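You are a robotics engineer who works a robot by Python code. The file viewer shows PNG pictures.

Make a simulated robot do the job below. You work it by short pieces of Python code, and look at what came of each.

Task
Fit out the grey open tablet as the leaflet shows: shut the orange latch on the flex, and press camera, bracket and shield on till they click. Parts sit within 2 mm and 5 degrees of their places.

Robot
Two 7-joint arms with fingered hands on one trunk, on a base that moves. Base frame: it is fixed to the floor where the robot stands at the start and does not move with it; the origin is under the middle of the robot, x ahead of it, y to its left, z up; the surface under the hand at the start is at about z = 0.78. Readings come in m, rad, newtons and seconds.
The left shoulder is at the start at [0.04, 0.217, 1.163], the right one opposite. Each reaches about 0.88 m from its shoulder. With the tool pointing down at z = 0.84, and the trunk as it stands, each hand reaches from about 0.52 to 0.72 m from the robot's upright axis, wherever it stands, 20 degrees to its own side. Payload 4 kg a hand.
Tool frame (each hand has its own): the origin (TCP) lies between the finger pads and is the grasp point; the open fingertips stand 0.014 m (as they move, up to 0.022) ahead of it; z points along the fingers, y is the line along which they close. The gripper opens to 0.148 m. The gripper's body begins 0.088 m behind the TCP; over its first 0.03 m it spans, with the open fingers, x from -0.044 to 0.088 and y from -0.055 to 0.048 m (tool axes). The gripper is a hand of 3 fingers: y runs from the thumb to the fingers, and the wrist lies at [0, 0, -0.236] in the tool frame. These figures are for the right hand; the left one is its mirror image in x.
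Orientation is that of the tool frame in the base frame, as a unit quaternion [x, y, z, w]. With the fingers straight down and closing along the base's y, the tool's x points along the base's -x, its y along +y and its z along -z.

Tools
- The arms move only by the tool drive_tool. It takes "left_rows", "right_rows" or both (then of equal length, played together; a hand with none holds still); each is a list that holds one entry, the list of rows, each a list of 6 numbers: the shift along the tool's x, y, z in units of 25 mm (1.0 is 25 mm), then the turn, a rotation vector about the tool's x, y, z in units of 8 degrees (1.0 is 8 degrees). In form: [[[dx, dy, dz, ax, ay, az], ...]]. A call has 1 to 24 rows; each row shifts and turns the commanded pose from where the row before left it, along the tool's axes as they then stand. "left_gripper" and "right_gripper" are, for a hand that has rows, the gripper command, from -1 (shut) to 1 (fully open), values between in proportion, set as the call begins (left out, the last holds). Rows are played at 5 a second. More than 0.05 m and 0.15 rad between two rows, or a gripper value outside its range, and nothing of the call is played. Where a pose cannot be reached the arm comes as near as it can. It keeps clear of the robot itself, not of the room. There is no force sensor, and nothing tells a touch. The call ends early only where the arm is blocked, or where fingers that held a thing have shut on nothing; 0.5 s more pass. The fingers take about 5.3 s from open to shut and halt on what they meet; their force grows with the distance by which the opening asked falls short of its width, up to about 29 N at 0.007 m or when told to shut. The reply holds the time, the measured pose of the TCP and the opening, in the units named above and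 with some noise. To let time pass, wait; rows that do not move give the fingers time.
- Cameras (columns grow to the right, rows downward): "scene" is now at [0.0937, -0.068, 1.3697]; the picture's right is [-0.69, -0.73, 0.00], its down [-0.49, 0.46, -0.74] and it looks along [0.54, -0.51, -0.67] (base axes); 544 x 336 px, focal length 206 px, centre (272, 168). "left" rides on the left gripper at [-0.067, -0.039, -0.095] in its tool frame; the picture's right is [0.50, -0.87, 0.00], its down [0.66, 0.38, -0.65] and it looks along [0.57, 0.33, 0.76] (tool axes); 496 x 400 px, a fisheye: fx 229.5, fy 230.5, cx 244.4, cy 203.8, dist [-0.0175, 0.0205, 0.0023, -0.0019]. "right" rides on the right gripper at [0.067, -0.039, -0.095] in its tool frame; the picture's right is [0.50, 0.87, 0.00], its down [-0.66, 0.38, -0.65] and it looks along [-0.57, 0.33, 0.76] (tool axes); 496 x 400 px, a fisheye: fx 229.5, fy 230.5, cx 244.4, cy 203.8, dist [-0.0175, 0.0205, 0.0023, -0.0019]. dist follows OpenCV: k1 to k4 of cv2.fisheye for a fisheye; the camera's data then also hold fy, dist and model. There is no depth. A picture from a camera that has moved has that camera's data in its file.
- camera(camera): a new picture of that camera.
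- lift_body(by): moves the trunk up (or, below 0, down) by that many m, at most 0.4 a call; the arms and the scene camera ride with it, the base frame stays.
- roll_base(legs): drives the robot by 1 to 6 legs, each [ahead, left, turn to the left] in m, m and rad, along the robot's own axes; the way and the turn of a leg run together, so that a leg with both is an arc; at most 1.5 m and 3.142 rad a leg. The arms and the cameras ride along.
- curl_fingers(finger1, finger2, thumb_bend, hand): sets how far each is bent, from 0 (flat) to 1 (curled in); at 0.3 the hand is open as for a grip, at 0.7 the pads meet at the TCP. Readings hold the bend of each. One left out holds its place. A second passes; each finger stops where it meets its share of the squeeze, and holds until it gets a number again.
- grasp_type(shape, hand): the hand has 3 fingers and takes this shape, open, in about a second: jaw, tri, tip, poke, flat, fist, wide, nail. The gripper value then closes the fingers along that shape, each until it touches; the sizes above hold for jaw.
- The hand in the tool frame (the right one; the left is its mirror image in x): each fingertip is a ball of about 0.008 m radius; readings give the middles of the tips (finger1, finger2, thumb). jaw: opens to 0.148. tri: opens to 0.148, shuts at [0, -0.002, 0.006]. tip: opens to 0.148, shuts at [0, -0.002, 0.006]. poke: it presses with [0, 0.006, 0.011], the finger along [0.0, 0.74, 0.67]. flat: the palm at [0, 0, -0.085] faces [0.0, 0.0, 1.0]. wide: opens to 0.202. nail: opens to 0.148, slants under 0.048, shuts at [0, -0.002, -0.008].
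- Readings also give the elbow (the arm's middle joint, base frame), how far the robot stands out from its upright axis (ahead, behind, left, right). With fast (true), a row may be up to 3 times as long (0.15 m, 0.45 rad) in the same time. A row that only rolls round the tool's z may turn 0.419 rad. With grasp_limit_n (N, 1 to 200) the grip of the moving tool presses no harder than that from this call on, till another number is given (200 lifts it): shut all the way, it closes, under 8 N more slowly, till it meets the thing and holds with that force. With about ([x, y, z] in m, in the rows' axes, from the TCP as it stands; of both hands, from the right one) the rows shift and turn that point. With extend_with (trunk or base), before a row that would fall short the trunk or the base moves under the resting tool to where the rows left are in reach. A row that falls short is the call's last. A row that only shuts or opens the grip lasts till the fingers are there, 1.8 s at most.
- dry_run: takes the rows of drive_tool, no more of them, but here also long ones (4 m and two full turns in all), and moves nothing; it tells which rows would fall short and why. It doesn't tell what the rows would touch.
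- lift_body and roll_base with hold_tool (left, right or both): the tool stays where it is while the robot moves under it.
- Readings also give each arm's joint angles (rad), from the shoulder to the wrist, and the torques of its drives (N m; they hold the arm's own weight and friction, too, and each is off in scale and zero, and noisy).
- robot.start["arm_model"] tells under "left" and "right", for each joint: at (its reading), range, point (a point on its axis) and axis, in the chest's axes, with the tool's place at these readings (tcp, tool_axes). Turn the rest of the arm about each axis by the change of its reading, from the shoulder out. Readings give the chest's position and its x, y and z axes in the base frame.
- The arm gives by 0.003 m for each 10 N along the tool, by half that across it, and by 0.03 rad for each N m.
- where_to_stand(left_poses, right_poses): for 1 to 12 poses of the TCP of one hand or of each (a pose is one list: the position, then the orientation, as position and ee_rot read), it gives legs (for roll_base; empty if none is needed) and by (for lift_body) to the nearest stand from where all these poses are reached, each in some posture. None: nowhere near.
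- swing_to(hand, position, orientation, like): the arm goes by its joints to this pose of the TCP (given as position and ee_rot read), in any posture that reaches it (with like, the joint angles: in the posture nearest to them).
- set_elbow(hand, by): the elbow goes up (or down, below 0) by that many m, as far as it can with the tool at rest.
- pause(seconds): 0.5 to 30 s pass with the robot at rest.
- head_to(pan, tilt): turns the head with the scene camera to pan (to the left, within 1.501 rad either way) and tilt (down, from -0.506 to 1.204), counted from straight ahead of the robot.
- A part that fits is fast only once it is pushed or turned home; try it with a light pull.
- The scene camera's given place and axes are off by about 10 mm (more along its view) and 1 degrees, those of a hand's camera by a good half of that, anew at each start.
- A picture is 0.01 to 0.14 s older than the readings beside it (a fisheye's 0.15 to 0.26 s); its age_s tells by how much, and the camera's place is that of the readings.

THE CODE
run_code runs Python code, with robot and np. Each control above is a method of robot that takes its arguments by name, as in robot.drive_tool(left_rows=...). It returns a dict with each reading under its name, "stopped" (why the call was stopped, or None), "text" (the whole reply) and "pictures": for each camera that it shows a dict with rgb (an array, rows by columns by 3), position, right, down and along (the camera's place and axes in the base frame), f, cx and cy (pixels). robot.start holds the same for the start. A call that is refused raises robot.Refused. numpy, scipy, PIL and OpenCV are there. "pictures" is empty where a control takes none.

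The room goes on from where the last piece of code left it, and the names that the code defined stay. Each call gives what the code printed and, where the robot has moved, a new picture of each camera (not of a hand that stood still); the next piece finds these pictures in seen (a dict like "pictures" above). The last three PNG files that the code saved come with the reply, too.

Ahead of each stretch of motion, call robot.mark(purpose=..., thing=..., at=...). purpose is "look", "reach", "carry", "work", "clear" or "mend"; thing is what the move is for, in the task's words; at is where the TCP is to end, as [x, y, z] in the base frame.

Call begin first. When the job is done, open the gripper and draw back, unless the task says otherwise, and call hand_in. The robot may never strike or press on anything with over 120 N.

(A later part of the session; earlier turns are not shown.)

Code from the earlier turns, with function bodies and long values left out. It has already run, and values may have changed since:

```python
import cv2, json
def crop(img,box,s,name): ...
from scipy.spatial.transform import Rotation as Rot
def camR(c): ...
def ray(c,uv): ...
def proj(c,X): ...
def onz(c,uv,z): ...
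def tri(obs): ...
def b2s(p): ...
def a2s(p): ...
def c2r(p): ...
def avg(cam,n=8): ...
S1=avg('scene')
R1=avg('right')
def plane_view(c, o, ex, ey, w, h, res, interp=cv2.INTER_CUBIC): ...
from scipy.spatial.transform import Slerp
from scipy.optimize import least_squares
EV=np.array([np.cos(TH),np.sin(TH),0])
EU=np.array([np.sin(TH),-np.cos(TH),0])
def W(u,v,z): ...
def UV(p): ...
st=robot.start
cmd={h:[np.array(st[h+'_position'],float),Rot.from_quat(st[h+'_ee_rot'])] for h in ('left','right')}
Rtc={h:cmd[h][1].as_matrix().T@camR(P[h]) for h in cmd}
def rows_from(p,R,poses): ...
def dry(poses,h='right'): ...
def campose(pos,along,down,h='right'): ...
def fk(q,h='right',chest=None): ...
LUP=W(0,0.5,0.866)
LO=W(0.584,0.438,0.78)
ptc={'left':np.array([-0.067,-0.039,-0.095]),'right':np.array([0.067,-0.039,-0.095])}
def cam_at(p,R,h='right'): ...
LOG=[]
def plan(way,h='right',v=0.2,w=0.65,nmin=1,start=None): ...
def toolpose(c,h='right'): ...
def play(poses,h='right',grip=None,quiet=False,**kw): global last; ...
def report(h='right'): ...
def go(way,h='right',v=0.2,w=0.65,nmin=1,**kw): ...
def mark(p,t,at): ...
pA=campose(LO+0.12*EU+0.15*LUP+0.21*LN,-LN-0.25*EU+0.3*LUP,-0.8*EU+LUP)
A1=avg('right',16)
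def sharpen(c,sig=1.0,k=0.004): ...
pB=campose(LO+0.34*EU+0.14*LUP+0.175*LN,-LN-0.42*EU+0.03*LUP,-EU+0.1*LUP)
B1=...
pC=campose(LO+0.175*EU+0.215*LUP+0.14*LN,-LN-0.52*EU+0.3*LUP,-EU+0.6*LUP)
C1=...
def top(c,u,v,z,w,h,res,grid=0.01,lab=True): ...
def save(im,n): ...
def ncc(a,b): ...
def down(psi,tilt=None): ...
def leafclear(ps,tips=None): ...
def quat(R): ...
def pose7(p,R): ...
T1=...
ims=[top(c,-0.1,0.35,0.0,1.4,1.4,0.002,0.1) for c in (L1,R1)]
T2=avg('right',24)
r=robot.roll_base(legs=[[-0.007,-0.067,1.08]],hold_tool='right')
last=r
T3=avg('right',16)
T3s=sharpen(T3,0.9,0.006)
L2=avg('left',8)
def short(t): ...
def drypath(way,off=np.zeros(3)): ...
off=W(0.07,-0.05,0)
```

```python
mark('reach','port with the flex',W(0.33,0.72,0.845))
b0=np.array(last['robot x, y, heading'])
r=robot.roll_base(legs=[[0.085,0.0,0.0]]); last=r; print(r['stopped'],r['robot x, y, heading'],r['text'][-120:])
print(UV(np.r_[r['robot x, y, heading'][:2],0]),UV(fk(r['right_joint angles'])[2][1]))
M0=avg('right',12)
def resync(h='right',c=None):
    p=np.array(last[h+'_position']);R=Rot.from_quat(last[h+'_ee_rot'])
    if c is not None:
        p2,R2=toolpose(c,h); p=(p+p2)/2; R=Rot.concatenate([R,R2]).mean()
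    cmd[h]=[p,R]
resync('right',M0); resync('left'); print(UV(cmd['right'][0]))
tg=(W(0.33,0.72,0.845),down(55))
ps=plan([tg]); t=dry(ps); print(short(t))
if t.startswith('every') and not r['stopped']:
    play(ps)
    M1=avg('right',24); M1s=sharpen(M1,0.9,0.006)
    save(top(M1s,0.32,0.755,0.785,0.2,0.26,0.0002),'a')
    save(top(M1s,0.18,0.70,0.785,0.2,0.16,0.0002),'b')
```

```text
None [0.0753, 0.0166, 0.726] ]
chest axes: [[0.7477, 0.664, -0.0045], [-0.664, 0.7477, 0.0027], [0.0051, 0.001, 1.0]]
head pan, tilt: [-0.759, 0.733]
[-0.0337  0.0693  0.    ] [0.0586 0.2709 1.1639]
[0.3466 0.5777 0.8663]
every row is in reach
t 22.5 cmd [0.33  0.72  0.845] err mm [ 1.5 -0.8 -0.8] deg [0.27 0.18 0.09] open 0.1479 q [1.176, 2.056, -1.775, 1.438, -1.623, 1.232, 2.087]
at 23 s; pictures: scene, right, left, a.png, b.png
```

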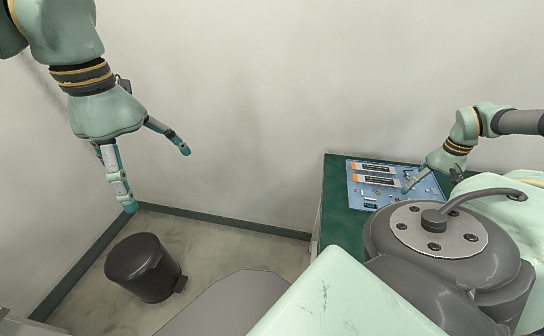

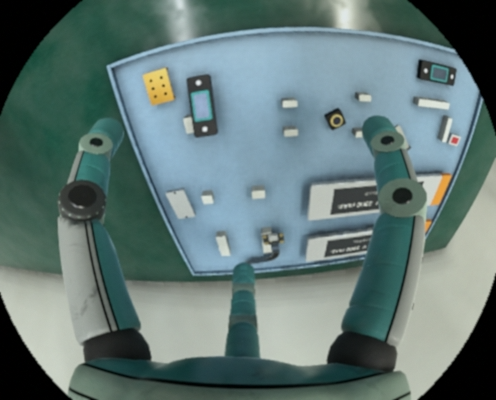

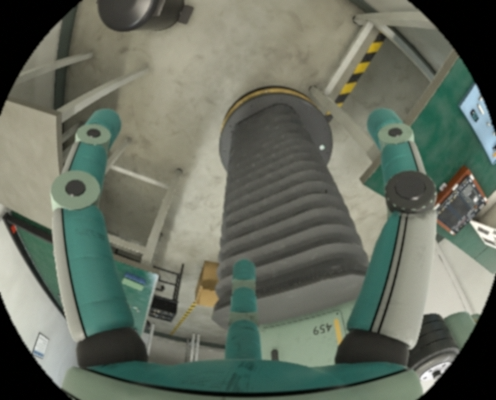

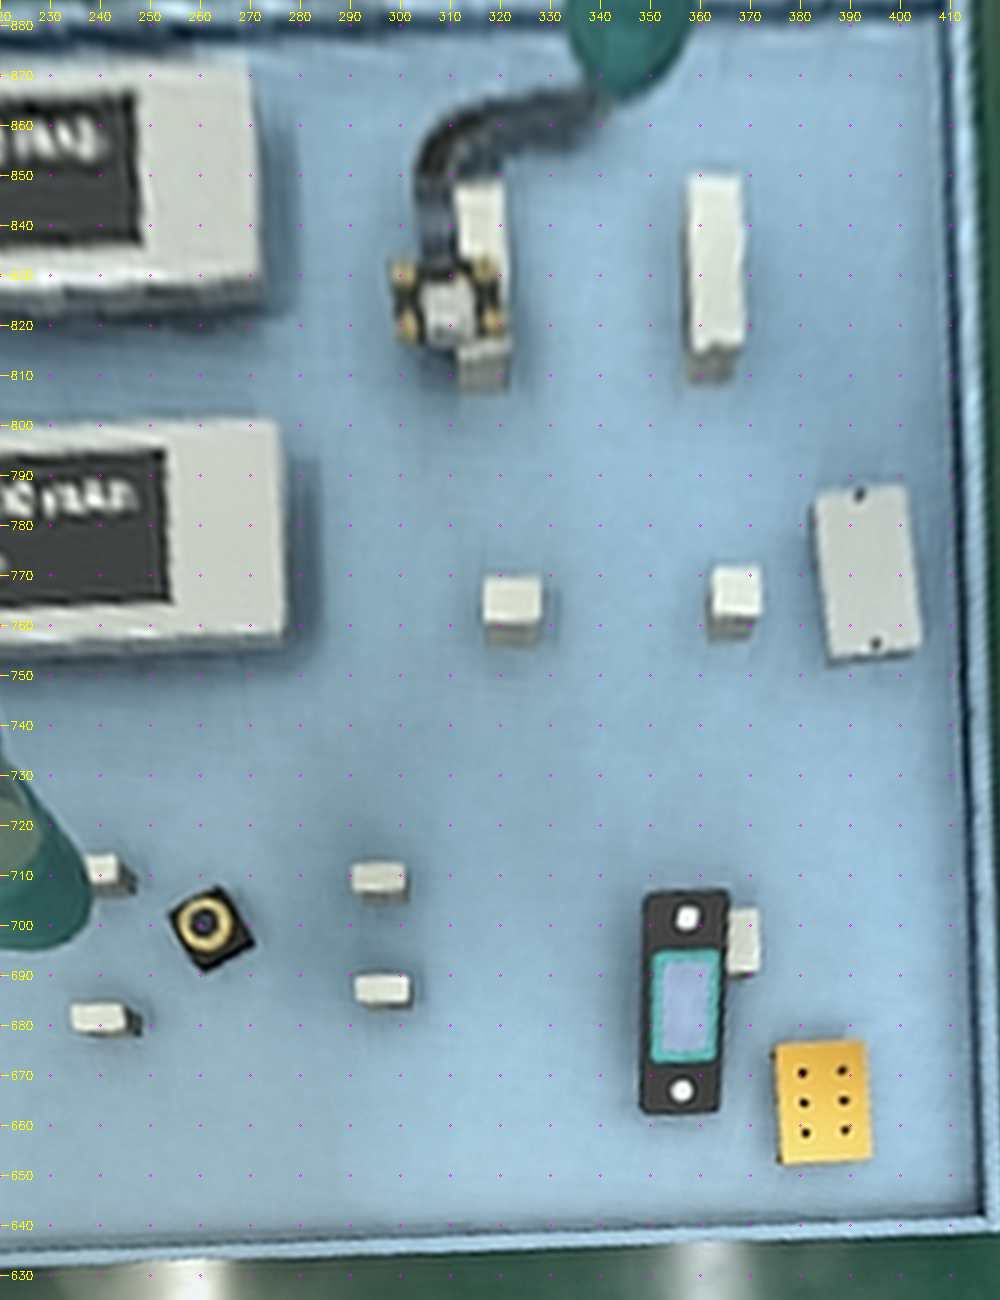

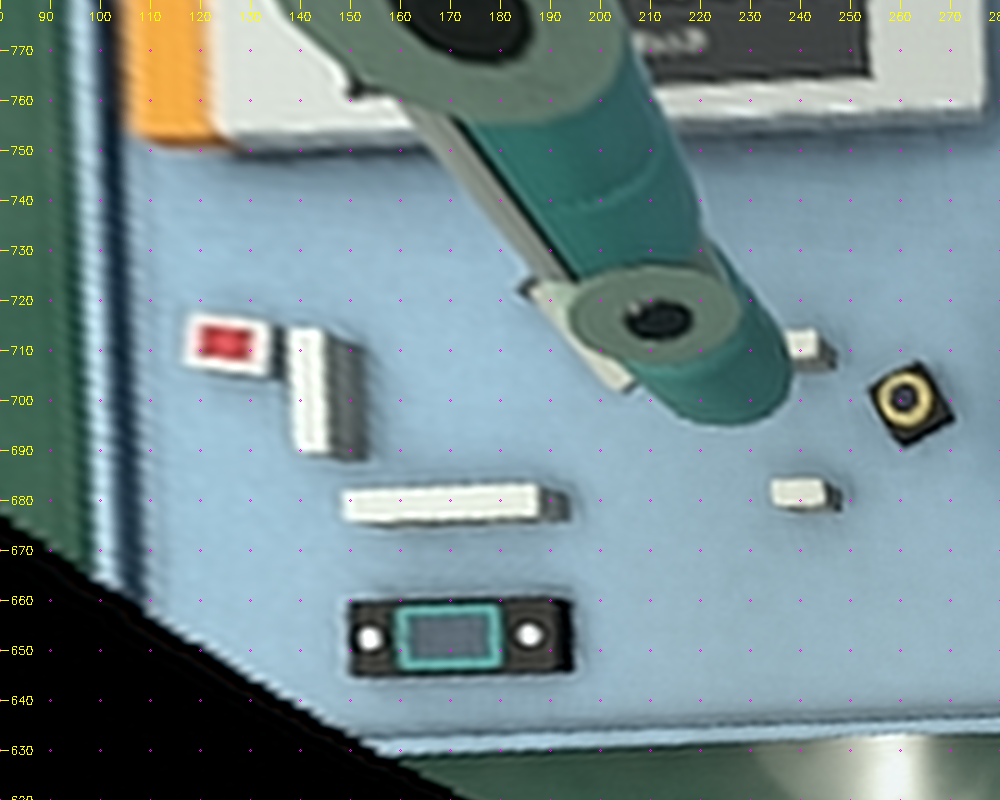

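```python
tg=(W(0.312,0.815,0.828),down(5))
ps=plan([tg],v=0.15); t=dry(ps); print(short(t))
if t.startswith('every'):
    mark('reach','port with the flex',tg[0]); play(ps)
    M2=avg('right',32); M2s=sharpen(M2,0.9,0.004)
    save(top(M2s,0.325,0.835,0.79,0.09,0.08,0.00008),'a')
    save(top(M1s,0.325,0.835,0.79,0.09,0.08,0.00008),'b')
```

```text
every row is in reach
t 24.5 cmd [0.312 0.815 0.828] err mm [ 2.  -1.4 -0.2] deg [-0.15  0.39  0.06] open 0.1479 q [1.183, 1.744, -1.792, 0.915, -1.494, 1.354, 2.695]
at 25 s; pictures: scene, right, a.png, b.png
```

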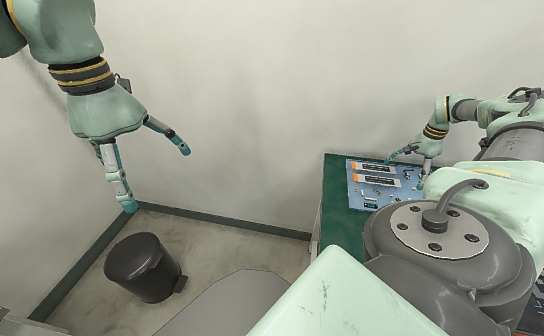

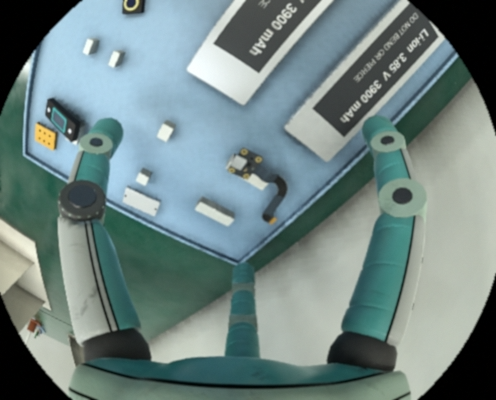

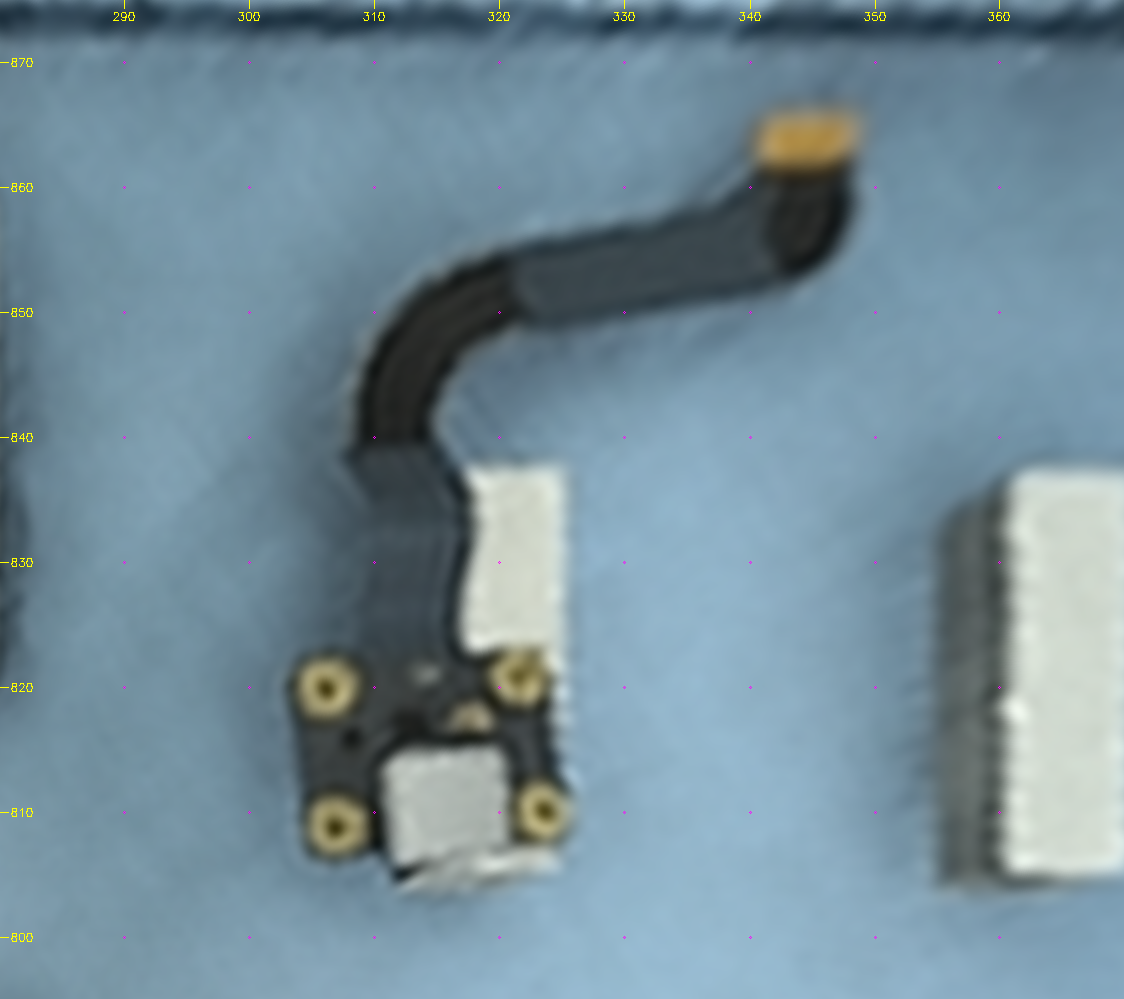

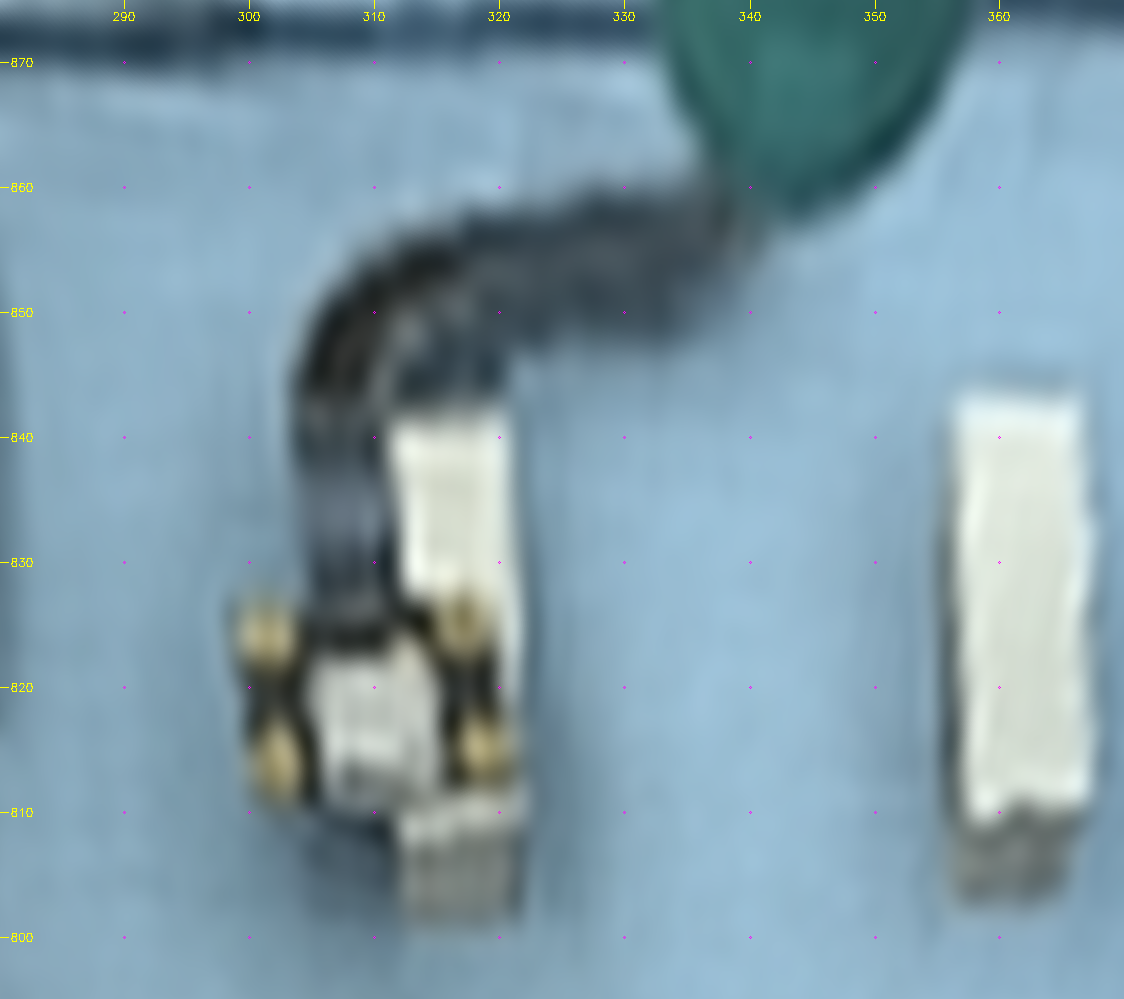

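```python
from scipy.sparse import lil_matrix
VIEWS={'R1':R1,'A1':A1,'B1':B1,'C1':C1,'T1':T1,'T2':T2,'T3':T3,'M0':M0,'M1':M1,'M2':M2}
# mask of the open hand
mask=np.ones((400,496),np.uint8)
for poly in ([(95,112),(128,118),(112,200),(145,330),(160,355),(222,352),(228,260),(260,260),(265,352),(325,352),(345,320),(375,200),(358,118),(392,110),(432,190),(425,330),(420,400),(60,400),(72,330),(52,200)],):
    cv2.fillPoly(mask,[np.array(poly,np.int32)],0)
yy,xx=np.mgrid[:400,:496]; mask[np.hypot(xx-244.4,yy-203.8)>255]=0; mask[:2]=0
MASK_OPEN=mask
def rect(c,o,ex,ey,w,h,res,m):
    Wd=int(w/res);H=int(h/res)
    u,v=np.meshgrid((np.arange(Wd)-Wd/2)*res,(np.arange(H)-H/2)*res)
    X=np.array(o)+u.reshape(-1,1)*ex+v.reshape(-1,1)*ey
    uv=proj(c,X).astype(np.float32).reshape(H,Wd,2)
    g=cv2.remap(c['rgbf'].astype(np.float32).mean(-1),uv[...,0],uv[...,1],cv2.INTER_CUBIC)
    mm=cv2.remap(m,uv[...,0],uv[...,1],cv2.INTER_NEAREST)
    return g,mm,(lambda px:proj(c,np.array(o)+(px[0]-Wd/2)*res*ex+(px[1]-H/2)*res*ey)[0])
def subpk(m):
    _,mx,_,(x,y)=cv2.minMaxLoc(m)
    if x in(0,m.shape[1]-1) or y in(0,m.shape[0]-1): return 0,None
    g=np.array([m[y,x+1]-m[y,x-1],m[y+1,x]-m[y-1,x]])/2
    hxy=(m[y+1,x+1]+m[y-1,x-1]-m[y+1,x-1]-m[y-1,x+1])/4
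    Hh=np.array([[m[y,x+1]+m[y,x-1]-2*mx,hxy],[hxy,m[y+1,x]+m[y-1,x]-2*mx]])
    ev=np.linalg.eigvalsh(-Hh)
    if ev[0]<0.12*ev[1] or ev[0]<=0: return 0,None
    return mx,np.array([x,y])-np.linalg.solve(Hh,g)
def tracks(ref,others,o,ex,ey,w,h,res,half=14,srch=24,n=80,thr=0.85):
    g0,m0,f0=rect(VIEWS[ref],o,ex,ey,w,h,res,VIEWS[ref].get('mask',MASK_OPEN))
    me=cv2.erode(m0,np.ones((2*half+1,)*2,np.uint8)); b=half+srch+1; me[:b]=0;me[-b:]=0;me[:,:b]=0;me[:,-b:]=0
    pts=cv2.goodFeaturesToTrack(cv2.GaussianBlur(g0,(0,0),1.5),n,0.02,half,mask=me,blockSize=half)[:,0].astype(int)
    T=[{ref:f0(p)} for p in pts]
    for k in others:
        g,m,f=rect(VIEWS[k],o,ex,ey,w,h,res,VIEWS[k].get('mask',MASK_OPEN)); m=cv2.erode(m,np.ones((2*half+1,)*2,np.uint8))
        for t,(x,y) in zip(T,pts):
            s,p=subpk(cv2.matchTemplate(g[y-half-srch:y+half+srch+1,x-half-srch:x+half+srch+1],g0[y-half:y+half+1,x-half:x+half+1],cv2.TM_CCOEFF_NORMED))
            if s>thr:
                q=p+[x-srch,y-srch]
                if m[int(q[1]),int(q[0])]: t[k]=f(q)
    return [t for t in T if len(t)>1]
TR=[]
TR+=tracks('A1',['B1','C1','T1'],LO+0.22*EU+0.16*LUP,EU,-LUP,0.5,0.37,0.0005,20,16,120,0.88)
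TR+=tracks('B1',['A1','C1'],LO+0.22*EU+0.16*LUP,EU,-LUP,0.5,0.37,0.0005,20,16,100,0.88)
n1=len(TR)
TR+=tracks('T1',['R1','T2','T3','A1','C1'],W(0.42,0.45,0.809),EU,-EV,0.31,0.22,0.0004,13,22,120,0.86)
TR+=tracks('T2',['R1','T1','T3'],W(0.42,0.45,0.809),EU,-EV,0.31,0.22,0.0004,13,22,80,0.86)
n2=len(TR)
TR+=tracks('M1',['M0','M2','R1','T2'],W(0.25,0.755,0.79),EU,-EV,0.38,0.3,0.0004,16,30,150,0.86)
print(n1,n2,len(TR),{k:sum(k in t for t in TR) for k in VIEWS})
GROUP={k:0 for k in VIEWS}; GROUP.update(T3=1,M0=2,M1=2,M2=2)
def adj(c,he,dv=np.zeros(6),g=np.zeros(3)):
    p,R=toolpose(c)
    p=p+dv[:3]; R=Rot.from_rotvec(dv[3:])*R
    G=Rot.from_rotvec([0,0,g[2]]); p=G.apply(p)+[g[0],g[1],0]; R=G*R
    d=dict(c); M=R.as_matrix()@Rot.from_rotvec(he[3:6]).as_matrix()@Rtc['right']
    d['position']=p+R.apply(ptc['right']+he[:3]); d['right'],d['down'],d['along']=M.T; d['tp']=p; d['tR']=R
    return d
def BA(TR,keys,he0=np.zeros(6)):
    idx={k:[i for i,t in enumerate(TR) if k in t] for k in keys}; uv={k:np.array([TR[i][k] for i in idx[k]]) for k in keys}
    rc={k:ray(VIEWS[k],uv[k])@camR(VIEWS[k]) for k in keys}
    def cams(x):
        g=np.vstack([np.zeros(3),x[6:12].reshape(2,3)])
        return {k:adj(VIEWS[k],x[:6],x[12+6*i:18+6*i],g[GROUP[k]]) for i,k in enumerate(keys)}
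    def pts(C):
        wt={k:np.ones(len(idx[k])) for k in keys}
        for it in range(2):
            A=np.zeros((len(TR),3,3))+1e-9*np.eye(3);b=np.zeros((len(TR),3))
            for k in keys:
                d=rc[k]@camR(C[k]).T; M=(np.eye(3)-d[:,:,None]*d[:,None,:])*wt[k][:,None,None]; A[idx[k]]+=M; b[idx[k]]+=M@C[k]['position']
            X=np.linalg.solve(A,b[...,None])[...,0]
            wt={k:1/np.clip(np.sum((X[idx[k]]-C[k]['position'])**2,1),0.01,1) for k in keys}
        return X
    def f(x):
        C=cams(x);X=pts(C)
        r=np.concatenate([(proj(C[k],X[idx[k]])-uv[k]).ravel() for k in keys])/0.25
        r=np.sign(r)*np.sqrt(2*np.log1p(r*r/2))
        return np.r_[r,x[:6]/([0.005]*3+[0.01]*3),x[6:12]/0.02,x[12:]/np.tile([0.0005]*3+[0.002]*3,len(keys))]
    s=least_squares(f,np.r_[he0,np.zeros(6+6*len(keys))],x_scale=0.001,max_nfev=60)
    C=cams(s.x);X=pts(C); e=np.zeros(len(TR))
    for k in keys: e[idx[k]]=np.maximum(e[idx[k]],np.linalg.norm(proj(C[k],X[idx[k]])-uv[k],axis=1))
    sd=np.sqrt(np.diag(np.linalg.inv(s.jac.T@s.jac)))
    return s.x,sd,C,X,e
TR=[t for t in TR if set(t)!={'T2','T3'}]
keys=list(VIEWS)
x,sd,C,X,e=BA(TR,keys); print(np.median(e),(e<0.7).mean())
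TR2=[t for t,a in zip(TR,e) if a<0.8]
x,sd,C,X,e=BA(TR2,keys,x[:6]); print(np.median(e),len(TR2))
print('he',x[:6]*1000,sd[:6]*1000); print('odo',x[6:12]*1000,sd[6:12]*1000); print((x[12:].reshape(-1,6)*1000).round(1))
```

```text
60 225 281 {'R1': 120, 'A1': 70, 'B1': 7, 'C1': 91, 'T1': 137, 'T2': 152, 'T3': 135, 'M0': 28, 'M1': 56, 'M2': 25}
0.1586825890956568 0.9305019305019305
0.15182734749138585 243
he [ 3.7463  1.1303 -3.9871  5.1012 -0.4188 11.6591] [0.4614 0.4983 1.0237 1.2059 1.3517 1.7617]
odo [-1.2596 -0.2427  0.2136  0.6456  2.6027 -6.4665] [1.362  1.1271 2.2452 1.3947 1.8159 2.574 ]
[[  0.5   0.3   0.    2.4  -1.8   0.2]
 [  0.8  -0.5  -1.5   0.5   1.6  -1.9]
 [  0.2  -0.2   0.1   0.5  -0.1  -0.7]
 [ -0.9   0.2   0.6  -2.3   1.1  -2.8]
 [  0.3  -0.2   1.5  -0.9  -0.4   2.7]
 [ -0.8   0.3  -1.3  -0.4  -0.4   2.8]
 [ -0.   -0.    0.1  -0.8  -1.1   0. ]
 [ -0.3  -1.7  -0.4  -3.4  -1.4   2.3]
 [ -0.4   1.1   0.2   5.2   2.2 -17.3]
 [  0.6   0.5   0.6  -2.1   3.   10.2]]
at 25 s; pictures: none, as the robot has not moved
```

```python
for (h,cm,r),k in zip(LOG,['A1','B1','C1','T1','T2','M1','M2']):
    c=VIEWS[k]; p,R=toolpose(c); Rm=Rot.from_quat(r['right_ee_rot'])
    c0=r['pictures']['right']; p0,R0_=toolpose(c0)
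    pf,Rf,_=fk(r['right_joint angles'],chest=(np.array(r['chest position']),np.array(r['chest axes']).T))
    f=lambda pp,RR:np.r_[UV(pp-cm[0]),UV((RR*cm[1].inv()).as_rotvec())]*1000
    print(k,'meas',f(np.array(r['right_position']),Rm).round(1),'cam0',f(p0,R0_).round(1),'cam',f(p,R).round(1),'\n    BA',f(C[k]['tp'],C[k]['tR']).round(1),'fk',f(pf,Rot.from_matrix(Rf)).round(1))
    print('    pos spread',np.ptp([x_['position'] for x_ in c['all']],axis=0),'ages',[x_['age_s'] for x_ in c['all']][:5],'shift',[np.round(cv2.phaseCorrelate(a['rgb'][10:110,120:360].mean(-1),c['rgbf'][10:110,120:360].mean(-1).astype(float))[0],2) for a in (c0,c['all'][0],c['all'][-1])])
ims=[]
for k in ('M1','M2'):
    im=cv2.resize(VIEWS[k]['rgb'],None,fx=2,fy=2)
    for i,t in enumerate(TR2):
        if k in t and 'M2' in t: cv2.circle(im,tuple((t[k]*2+.5).astype(int).tolist()),2,(255,0,0),-1); cv2.putText(im,str(i),tuple((t[k]*2+3).astype(int).tolist()),0,.35,(255,0,0))
    ims.append(im)
save(np.hstack(ims),'a')
```

```text
Traceback (most recent call last):
  File "code23", line 4, in <module>
    c0=r['pictures']['right']; p0,R0_=toolpose(c0)
       ~~~~~~~~~~~~~^^^^^^^^^
KeyError: 'right'
at 25 s; pictures: none, as the robot has not moved
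```

```python
for (h,cm,r),k in zip(LOG,['A1','B1','C1','T1','T2','M1','M2']):
    c=VIEWS[k]; p,R=toolpose(c); Rm=Rot.from_quat(r['right_ee_rot'])
    pf,Rf,_=fk(r['right_joint angles'],chest=(np.array(r['chest position']),np.array(r['chest axes']).T))
    f=lambda pp,RR:np.r_[UV(pp-cm[0]),UV((RR*cm[1].inv()).as_rotvec())]*1000
    print(k,'meas',f(np.array(r['right_position']),Rm).round(1),'cam',f(p,R).round(1),'\n    BA',f(C[k]['tp'],C[k]['tR']).round(1),'fk',f(pf,Rot.from_matrix(Rf)).round(1))
    print('    pos spread',np.ptp([x_['position'] for x_ in c['all']],axis=0),'ages',[x_['age_s'] for x_ in c['all']][:5],'shift',[np.round(cv2.phaseCorrelate(a['rgb'][10:110,120:360].mean(-1),c['rgbf'][10:110,120:360].mean(-1).astype(float))[0],2) for a in (c['all'][0],c['all'][-1])])
M2b=avg('right',16); print(M2b['position']-M2['position'],M2b['right']-M2['right'],np.abs(M2b['rgbf']-M2['rgbf']).mean(),seen['right']['position']-M2['position'])
ims=[]
for k in ('M1','M2'):
    im=cv2.resize(VIEWS[k]['rgb'],None,fx=2,fy=2)
    for i,t in enumerate(TR2):
        if k in t and 'M2' in t: cv2.circle(im,tuple((t[k]*2+.5).astype(int).tolist()),2,(255,0,0),-1); cv2.putText(im,str(i),tuple((t[k]*2+3).astype(int).tolist()),0,.35,(255,0,0))
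    ims.append(im)
save(np.hstack(ims),'a')
```

```text
A1 meas [-2.6 -0.4  3.2 -2.7 -0.1 -1.6] cam [-3.1 -0.9  2.5 -2.2 -1.2 -1. ] 
    BA [-2.7 -0.   1.  -3.9 -1.1 -3. ] fk [-4.  -4.   4.6 -0.3 -0.8 -1.4]
    pos spread [0. 0. 0.] ages [0.218, 0.218, 0.218, 0.218, 0.218] shift [array([0., 0.]), array([ 0., -0.])]
B1 meas [-0.8 -0.9  0.6 -3.5 -0.7 -0.4] cam [-2.1 -0.5  1.7  1.   1.9  3.9] 
    BA [-1.9 -0.3  1.9  1.   2.4  3.1] fk [-1.2 -3.8  3.8  3.9 -0.2  1.1]
    pos spread [0. 0. 0.] ages [0.219, 0.219, 0.219, 0.219, 0.219] shift [array([-0.01,  0.01]), array([-0., -0.])]
C1 meas [-2.1 -0.2  2.3 -3.1  1.8  1.6] cam [-1.8 -0.4  2.2 -0.6  0.8  2.7] 
    BA [-1.8 -1.4  2.7 -1.2 -1.7 -0.1] fk [-1.8 -6.1  6.5  2.  -1.   1.7]
    pos spread [0. 0. 0.] ages [0.213, 0.213, 0.213, 0.213, 0.213] shift [array([ 0.  , -0.01]), array([ 0.01, -0.01])]
T1 meas [-1.  -1.1  1.4 -5.9  0.9  1.2] cam [-1.7 -1.7  2.3 -1.1 -1.9  2.1] 
    BA [-1.6 -1.4  3.9 -0.4 -2.7  4.9] fk [-3.2 -4.6  5.  -0.7  0.4  0.7]
    pos spread [0. 0. 0.] ages [0.207, 0.207, 0.207, 0.207, 0.207] shift [array([ 0.01, -0.01]), array([-0.01,  0.  ])]
T2 meas [-1.2 -0.3  1.3 -4.5  0.3 -6.4] cam [-2.1 -1.3  3.1 -2.  -1.2 -7. ] 
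    BA [-2.2 -2.1  1.8 -1.5 -1.5 -4.1] fk [-2.7 -4.8  4.3 -0.2 -0.3 -5.2]
    pos spread [0. 0. 0.] ages [0.201, 0.201, 0.201, 0.201, 0.201] shift [array([0.02, 0.  ]), array([0.  , 0.02])]
M1 meas [ 1.5 -0.8 -0.8  4.7  3.2  1.5] cam [ 1.2 -1.3 -0.1  5.9  0.7  1. ] 
    BA [  2.2  -4.    0.2   2.6   5.2 -22.7] fk [ 2.5 -2.7  3.4  7.7  4.2  1.8]
    pos spread [0. 0. 0.] ages [0.227, 0.227, 0.227, 0.227, 0.227] shift [array([ 0.  , -0.02]), array([0.01, 0.01])]
M2 meas [ 2.  -1.4 -0.2 -2.5  6.8  1.1] cam [ 1.3 -2.5  0.9 -1.2  4.5  0.3] 
    BA [ 3.2 -4.1  1.5 -3.6  1.8  3.9] fk [ 4.5 -4.5  2.6  1.3  9.3  0.3]
    pos spread [0. 0. 0.] ages [0.222, 0.222, 0.222, 0.222, 0.222] shift [array([ 0.01, -0.02]), array([0.01, 0.01])]
[ 0.  0. -0.] [ 0.  0. -0.] 0.22310148 [ 0.  0. -0.]
at 25 s; pictures: a.png
```

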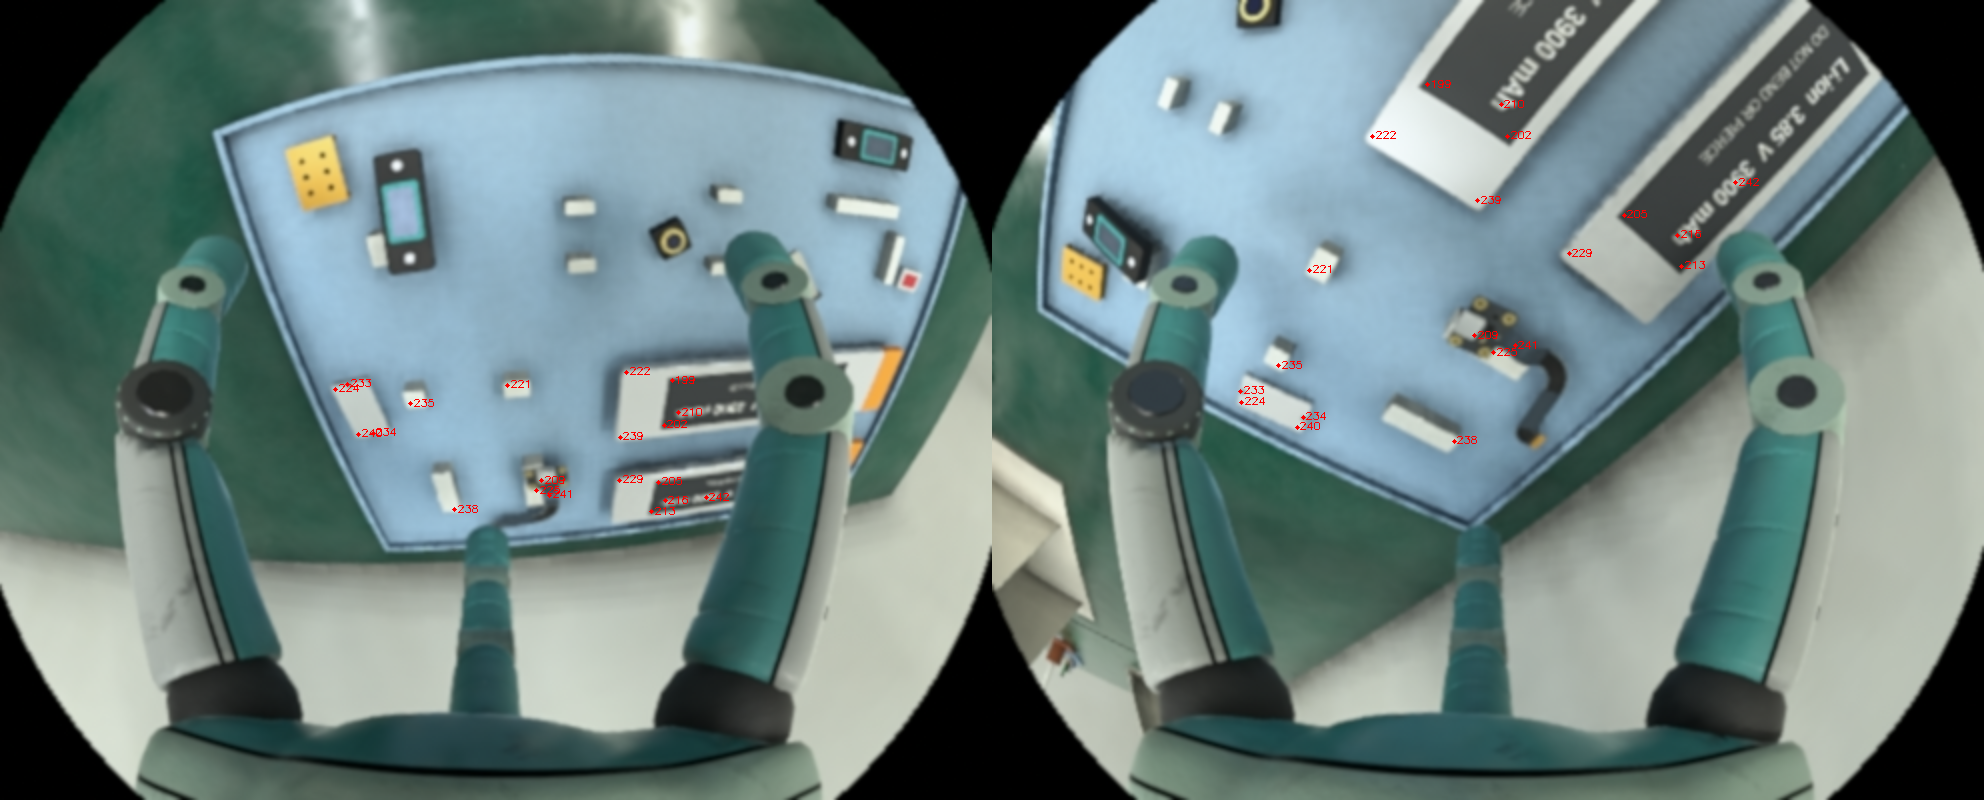

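```python
HIST=[]
def look(name,n=24,wait=0.5,k=0.005):
    global last
    r0=last
    if wait: last=robot.pause(seconds=wait)
    c=avg('right',n); del c['all']; c['rd']=last; c['cmd']=list(cmd['right'])
    p,R=toolpose(c); cm=cmd['right']
    f=lambda pp,RR:np.r_[UV(pp-cm[0]),UV((RR*cm[1].inv()).as_rotvec())]*1000
    a=f(np.array(last['right_position']),Rot.from_quat(last['right_ee_rot'])); b=f(p,R); HIST.append((name,a,b))
    print(name,'meas',a.round(1),'cam',b.round(1),'open',last['right_opening'])
    VIEWS[name]=c; return c
M3=look('M3',32)
print(cv2.phaseCorrelate(M2['rgbf'][10:250,130:350].mean(-1).astype(float),M3['rgbf'][10:250,130:350].mean(-1).astype(float)))
```

```text
M3 meas [ 2.1 -1.5 -0.2 -0.9  5.6  3.9] cam [ 1.4 -1.8 -0.1 -0.9  2.9  2. ] open 0.1479
((-2.7642261973476536, -0.38961274102594246), 0.3716438897642066)
at 25 s; pictures: scene
```

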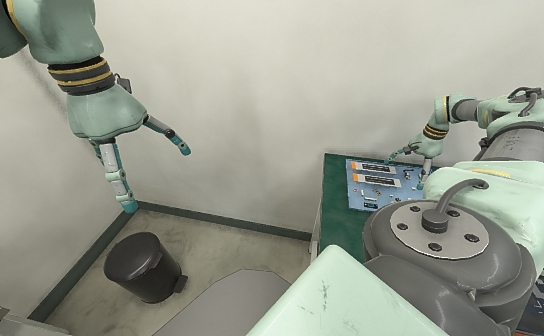

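```python
prev={'A1':(np.array(st['right_position']),Rot.from_quat(st['right_ee_rot'])),'B1':pA,'C1':pB,'T1':(W(0.56,0.46,0.955),Slerp([0,1],Rot.concatenate([pC[1],down(60)]))(0.6)),'T2':(W(0.475,0.47,0.86),down(60)),'M1':(W(0.3466,0.5777,0.8663),down(15)),'M2':(W(0.33,0.72,0.845),down(55))}
LAG={}
for (h,cm,r),k in zip(LOG,['A1','B1','C1','T1','T2','M1','M2']):
    LAG[k]=np.r_[prev[k][0]-cm[0],(prev[k][1]*cm[1].inv()).as_rotvec()]; VIEWS[k]['rd']=r
VIEWS['R1']['rd']=st
GROUP['M3']=2
def basepose(c):
    p,R=toolpose(c)
    if 'rd' in c: p=(p+np.array(c['rd']['right_position']))/2; R=Rot.concatenate([R,Rot.from_quat(c['rd']['right_ee_rot'])]).mean()
    return p,R
def adj(c,he,dv=np.zeros(6),g=np.zeros(3)):
    if 'bp' not in c: c['bp']=basepose(c)
    p,R=c['bp']
    p=p+dv[:3]; R=Rot.from_rotvec(dv[3:])*R
    G=Rot.from_rotvec([0,0,g[2]]); p=G.apply(p)+[g[0],g[1],0]; R=G*R
    return withpose(c,p,R,he)
def withpose(c,p,R,he=None):
    he=HE if he is None else he
    d=dict(c); M=R.as_matrix()@Rot.from_rotvec(he[3:6]).as_matrix()@Rtc['right']
    d['position']=p+R.apply(ptc['right']+he[:3]); d['right'],d['down'],d['along']=M.T; d['tp']=p; d['tR']=R
    return d
def BA(TR,keys,he0=np.zeros(6),extra=None):
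    idx={k:[i for i,t in enumerate(TR) if k in t] for k in keys}; uv={k:np.array([TR[i][k] for i in idx[k]]) for k in keys}
    rc={k:ray(VIEWS[k],uv[k])@camR(VIEWS[k]) for k in keys}
    sg=np.concatenate([np.array([0.0005]*3+[0.0016]*3+[0.02])*(3 if k in('T3','M0') else 1) for k in keys])
    def cams(x):
        g=np.vstack([x[6:12].reshape(2,3),np.zeros(3)])
        return {k:adj(VIEWS[k],x[:6],x[12+7*i:18+7*i]+x[18+7*i]*LAG.get(k,0),g[GROUP.get(k,2)]) for i,k in enumerate(keys)}
    def pts(C):
        wt={k:np.ones(len(idx[k])) for k in keys}
        for it in range(2):
            A=np.zeros((len(TR),3,3))+1e-9*np.eye(3);b=np.zeros((len(TR),3))
            for k in keys:
                d=rc[k]@camR(C[k]).T; M=(np.eye(3)-d[:,:,None]*d[:,None,:])*wt[k][:,None,None]; A[idx[k]]+=M; b[idx[k]]+=M@C[k]['position']
            X=np.linalg.solve(A,b[...,None])[...,0]
            wt={k:1/np.clip(np.sum((X[idx[k]]-C[k]['position'])**2,1),0.01,1) for k in keys}
        return X
    def f(x):
        C=cams(x);X=pts(C)
        r=np.concatenate([(proj(C[k],X[idx[k]])-uv[k]).ravel() for k in keys])/0.3
        r=np.sign(r)*np.sqrt(2*np.log1p(r*r/2))
        return np.r_[r,x[:6]/([0.005]*3+[0.01]*3),x[6:12]/0.01,x[12:]/sg,[] if extra is None else extra(x[:6])]
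    s=least_squares(f,np.r_[he0,np.zeros(6+7*len(keys))],x_scale=0.001,max_nfev=40)
    C=cams(s.x);X=pts(C); e=np.zeros(len(TR))
    for k in keys: e[idx[k]]=np.maximum(e[idx[k]],np.linalg.norm(proj(C[k],X[idx[k]])-uv[k],axis=1))
    sd=np.sqrt(np.diag(np.linalg.inv(s.jac.T@s.jac)))
    return s.x,sd,C,X,e
TR2+=tracks('M3',['M1','M2','M0'],W(0.3,0.775,0.79),EU,-EV,0.3,0.3,0.0004,16,30,80,0.86)
TR2=[t for t in TR2 if set(t)!={'M2','M3'} or True]
keys=list(VIEWS)
x,sd,C,X,e=BA(TR2,keys,x[:6]); print(np.median(e),len(TR2),(e<.8).mean())
print('he',x[:6]*1000,sd[:6]*1000); print('odo',x[6:12]*1000,sd[6:12]*1000); print(keys);print((x[12:].reshape(-1,7)*1000).round(1))
HE=x[:6].copy()
print(UV(C['M3']['tp']))
for i in (199,210,202,205,216,242,221,235,233,224,240,238,209,241): print(i,UV(X[i]))
```

```text
0.12191280957197373 308 0.9935064935064936
he [ 2.9571  0.328  -3.3066  6.3771  1.3085  8.4011] [0.5778 0.5074 1.0375 1.2821 1.3727 2.05  ]
odo [-0.0753  0.749  -0.2532 -1.496  -0.9826  1.0447] [1.5249 2.0209 2.7662 2.8527 2.8054 4.6338]
['R1', 'A1', 'B1', 'C1', 'T1', 'T2', 'T3', 'M0', 'M1', 'M2', 'M3']
[[ 0.1  0.   0.1  0.9 -0.3  0.7 -0. ]
 [ 0.3  0.  -1.5  0.4  2.   1.1 -3.3]
 [ 0.2 -0.2  0.1  0.1 -0.2 -0.7 10.5]
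 [-0.6 -0.   0.8 -0.1 -0.5 -0.7  6.7]
 [ 0.3  0.2  0.5 -0.4  0.4 -0.5 14.5]
 [-0.3 -0.  -0.5 -2.   0.1 -0.3  5.7]
 [-0.  -0.  -0.  -2.1 -0.3  0.5 -0. ]
 [-3.4 -2.9 -0.8 -2.6 -2.2 -1.9  0. ]
 [ 0.5  0.4 -0.1  1.   1.3 -1.3 35.2]
 [-0.1 -0.2  0.3 -0.7  0.3 -0.  19.9]
 [-0.   0.1  0.4  0.   0.1  1.1  0. ]]
[0.3136 0.8133 0.8282]
199 [0.2567 0.7546 0.7962]
210 [0.2503 0.774  0.7954]
202 [0.2566 0.7807 0.7954]
205 [0.2536 0.8218 0.7959]
216 [0.2467 0.84   0.7952]
242 [0.2206 0.8424 0.7949]
221 [0.3269 0.7526 0.7914]
235 [0.3693 0.7573 0.7923]
233 [0.3964 0.7462 0.7879]
224 [0.4031 0.7482 0.7877]
240 [0.4003 0.7758 0.7879]
238 [0.3634 0.8343 0.7914]
209 [0.3153 0.811  0.7952]
241 [0.3113 0.8252 0.7936]
at 25 s; pictures: none, as the robot has not moved
```

```python
CAM=dict(C)
def G(w): return float(np.clip(2*w/0.148-1,-1,1))
def still(n=1): return [tuple(cmd['right'])]*n
mark('reach','port with the flex',W(0.314,0.814,0.793))
r=robot.grasp_type(shape='nail',hand='right'); last=r; print(r['right_fingertips'],r['right_opening'],r['right_bend'])
tg=(W(0.313,0.815,0.824),down(5))
r=go([tg],nmin=22,grip=G(0.034)); print(r['right_fingertips'],r['right_bend'])
N1=look('N1'); print(last['right_fingertips'])
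c=adj(N1,HE)
im=cv2.resize(sharpen(N1,0.9,0.01)['rgb'][100:320,130:360],None,fx=5,fy=5,interpolation=cv2.INTER_CUBIC)
for t in last['right_fingertips']:
    Xw=c['tp']+c['tR'].apply(t); q=(proj(c,Xw)[0]-[130,100]+.5)*5-.5
    cv2.circle(im,(int(q[0]),int(q[1])),int(5*230*0.008/np.linalg.norm(Xw-c['position'])),(255,0,0),1)
save(im,'a')
```

```text
[[0.0703, 0.0411, 0.0065], [-0.0714, 0.0417, 0.0058], [0.0, -0.0821, 0.0058]] 0.1479 [0.3, 0.3, 0.3]
t 32.7 cmd [0.313 0.815 0.824] err mm [ 1.2 -0.1 -0.7] deg [-0.05  0.32  0.22] open 0.0338 q [1.183, 1.733, -1.808, 0.904, -1.475, 1.34, 2.691]
[[0.0206, 0.0126, -0.008], [-0.0208, 0.0119, -0.008], [-0.0004, -0.0248, -0.0083]] [0.66, 0.66, 0.54]
N1 meas [ 1.7 -0.3 -0.8 -0.9  5.6  3.9] cam [ 0.4 -1.5  0.4  0.8  3.   5. ] open 0.0338
[[0.0206, 0.0126, -0.008], [-0.0208, 0.0119, -0.008], [-0.0004, -0.0248, -0.0083]]
at 33 s; pictures: scene, right, a.png
```

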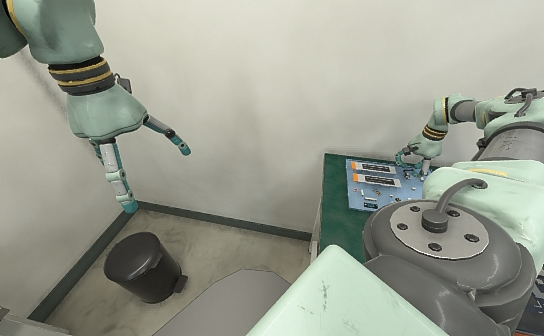

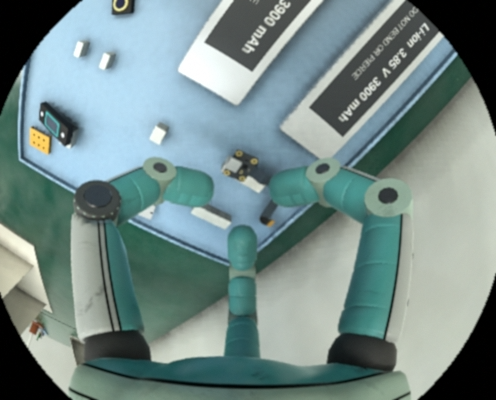

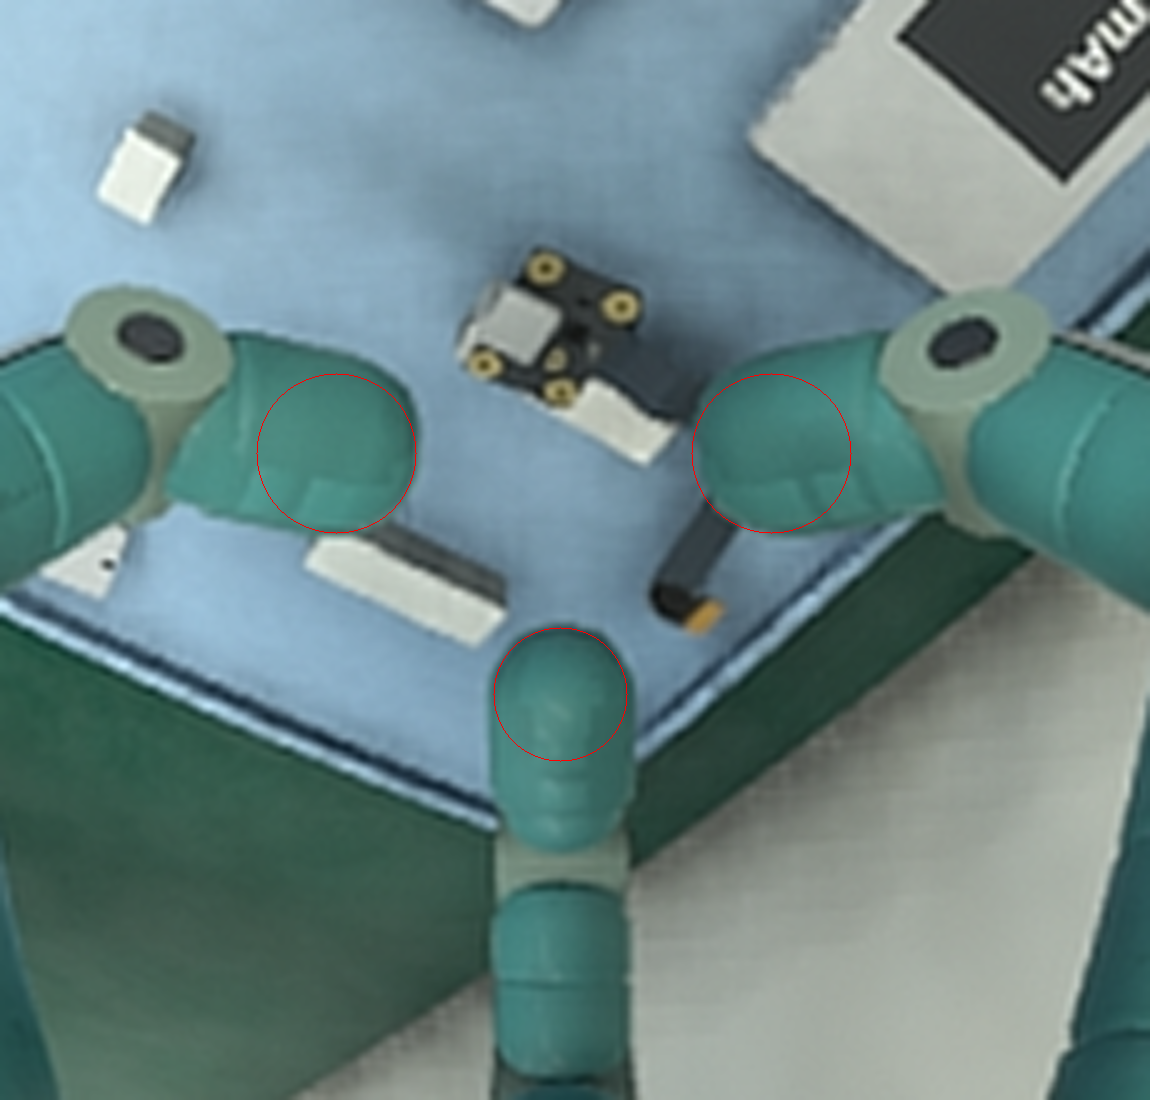

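```python
N1s=sharpen(N1,0.9,0.003)
def toolcam(c): return withpose(c,np.zeros(3),Rot.identity())
ct=toolcam(N1s)
def onplane(c,uv,p0,n):
    d=ray(c,uv); t=((np.array(p0)-c['position'])@n)/(d@n); return c['position']+d*t[:,None]
print('distal joint',onplane(ct,[(130+152/5-.5,100+337/5-.5)],[0.009,0,0],np.array([1.,0,0])),'mid',onplane(ct,[(96,197)],[0.012,0,0],np.array([1.,0,0])))
print('open distal joint',onplane(ct,[(96,142)],[0.009,0,0],np.array([1.,0,0])),onplane(ct,[(81,196)],[0.012,0,0],np.array([1.,0,0])))
def zoom(c,box,s,gain=1,off=0):
    x0,y0,x1,y1=box
    return np.clip((cv2.resize(c['rgbf'][y0:y1,x0:x1],None,fx=s,fy=s,interpolation=cv2.INTER_LANCZOS4)-off)*gain,0,255).astype(np.uint8)
save(zoom(N1s,(160,155,320,265),9,1.8,30),'a')
M3s=sharpen(M3,0.9,0.003)
save(np.hstack([zoom(M3s,(75,108,135,168),10,1.8,30),zoom(M3s,(350,108,410,168),10,1.8,30),zoom(M3s,(225,250,265,310),10,1.8,30)]),'b')
save(np.hstack([zoom(S1,(105,165,155,220),10,1.5,10),zoom(S1,(150,110,200,165),10,1.5,10),zoom(S1,(250,80,300,135),10,1.5,10)]),'c')
```

```text
distal joint [[ 0.009  -0.0455 -0.0154]] mid [[ 0.012  -0.0598 -0.0482]]
open distal joint [[ 0.009  -0.0775 -0.0174]] [[ 0.012  -0.0645 -0.0504]]
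at 33 s; pictures: a.png, b.png, c.png
```

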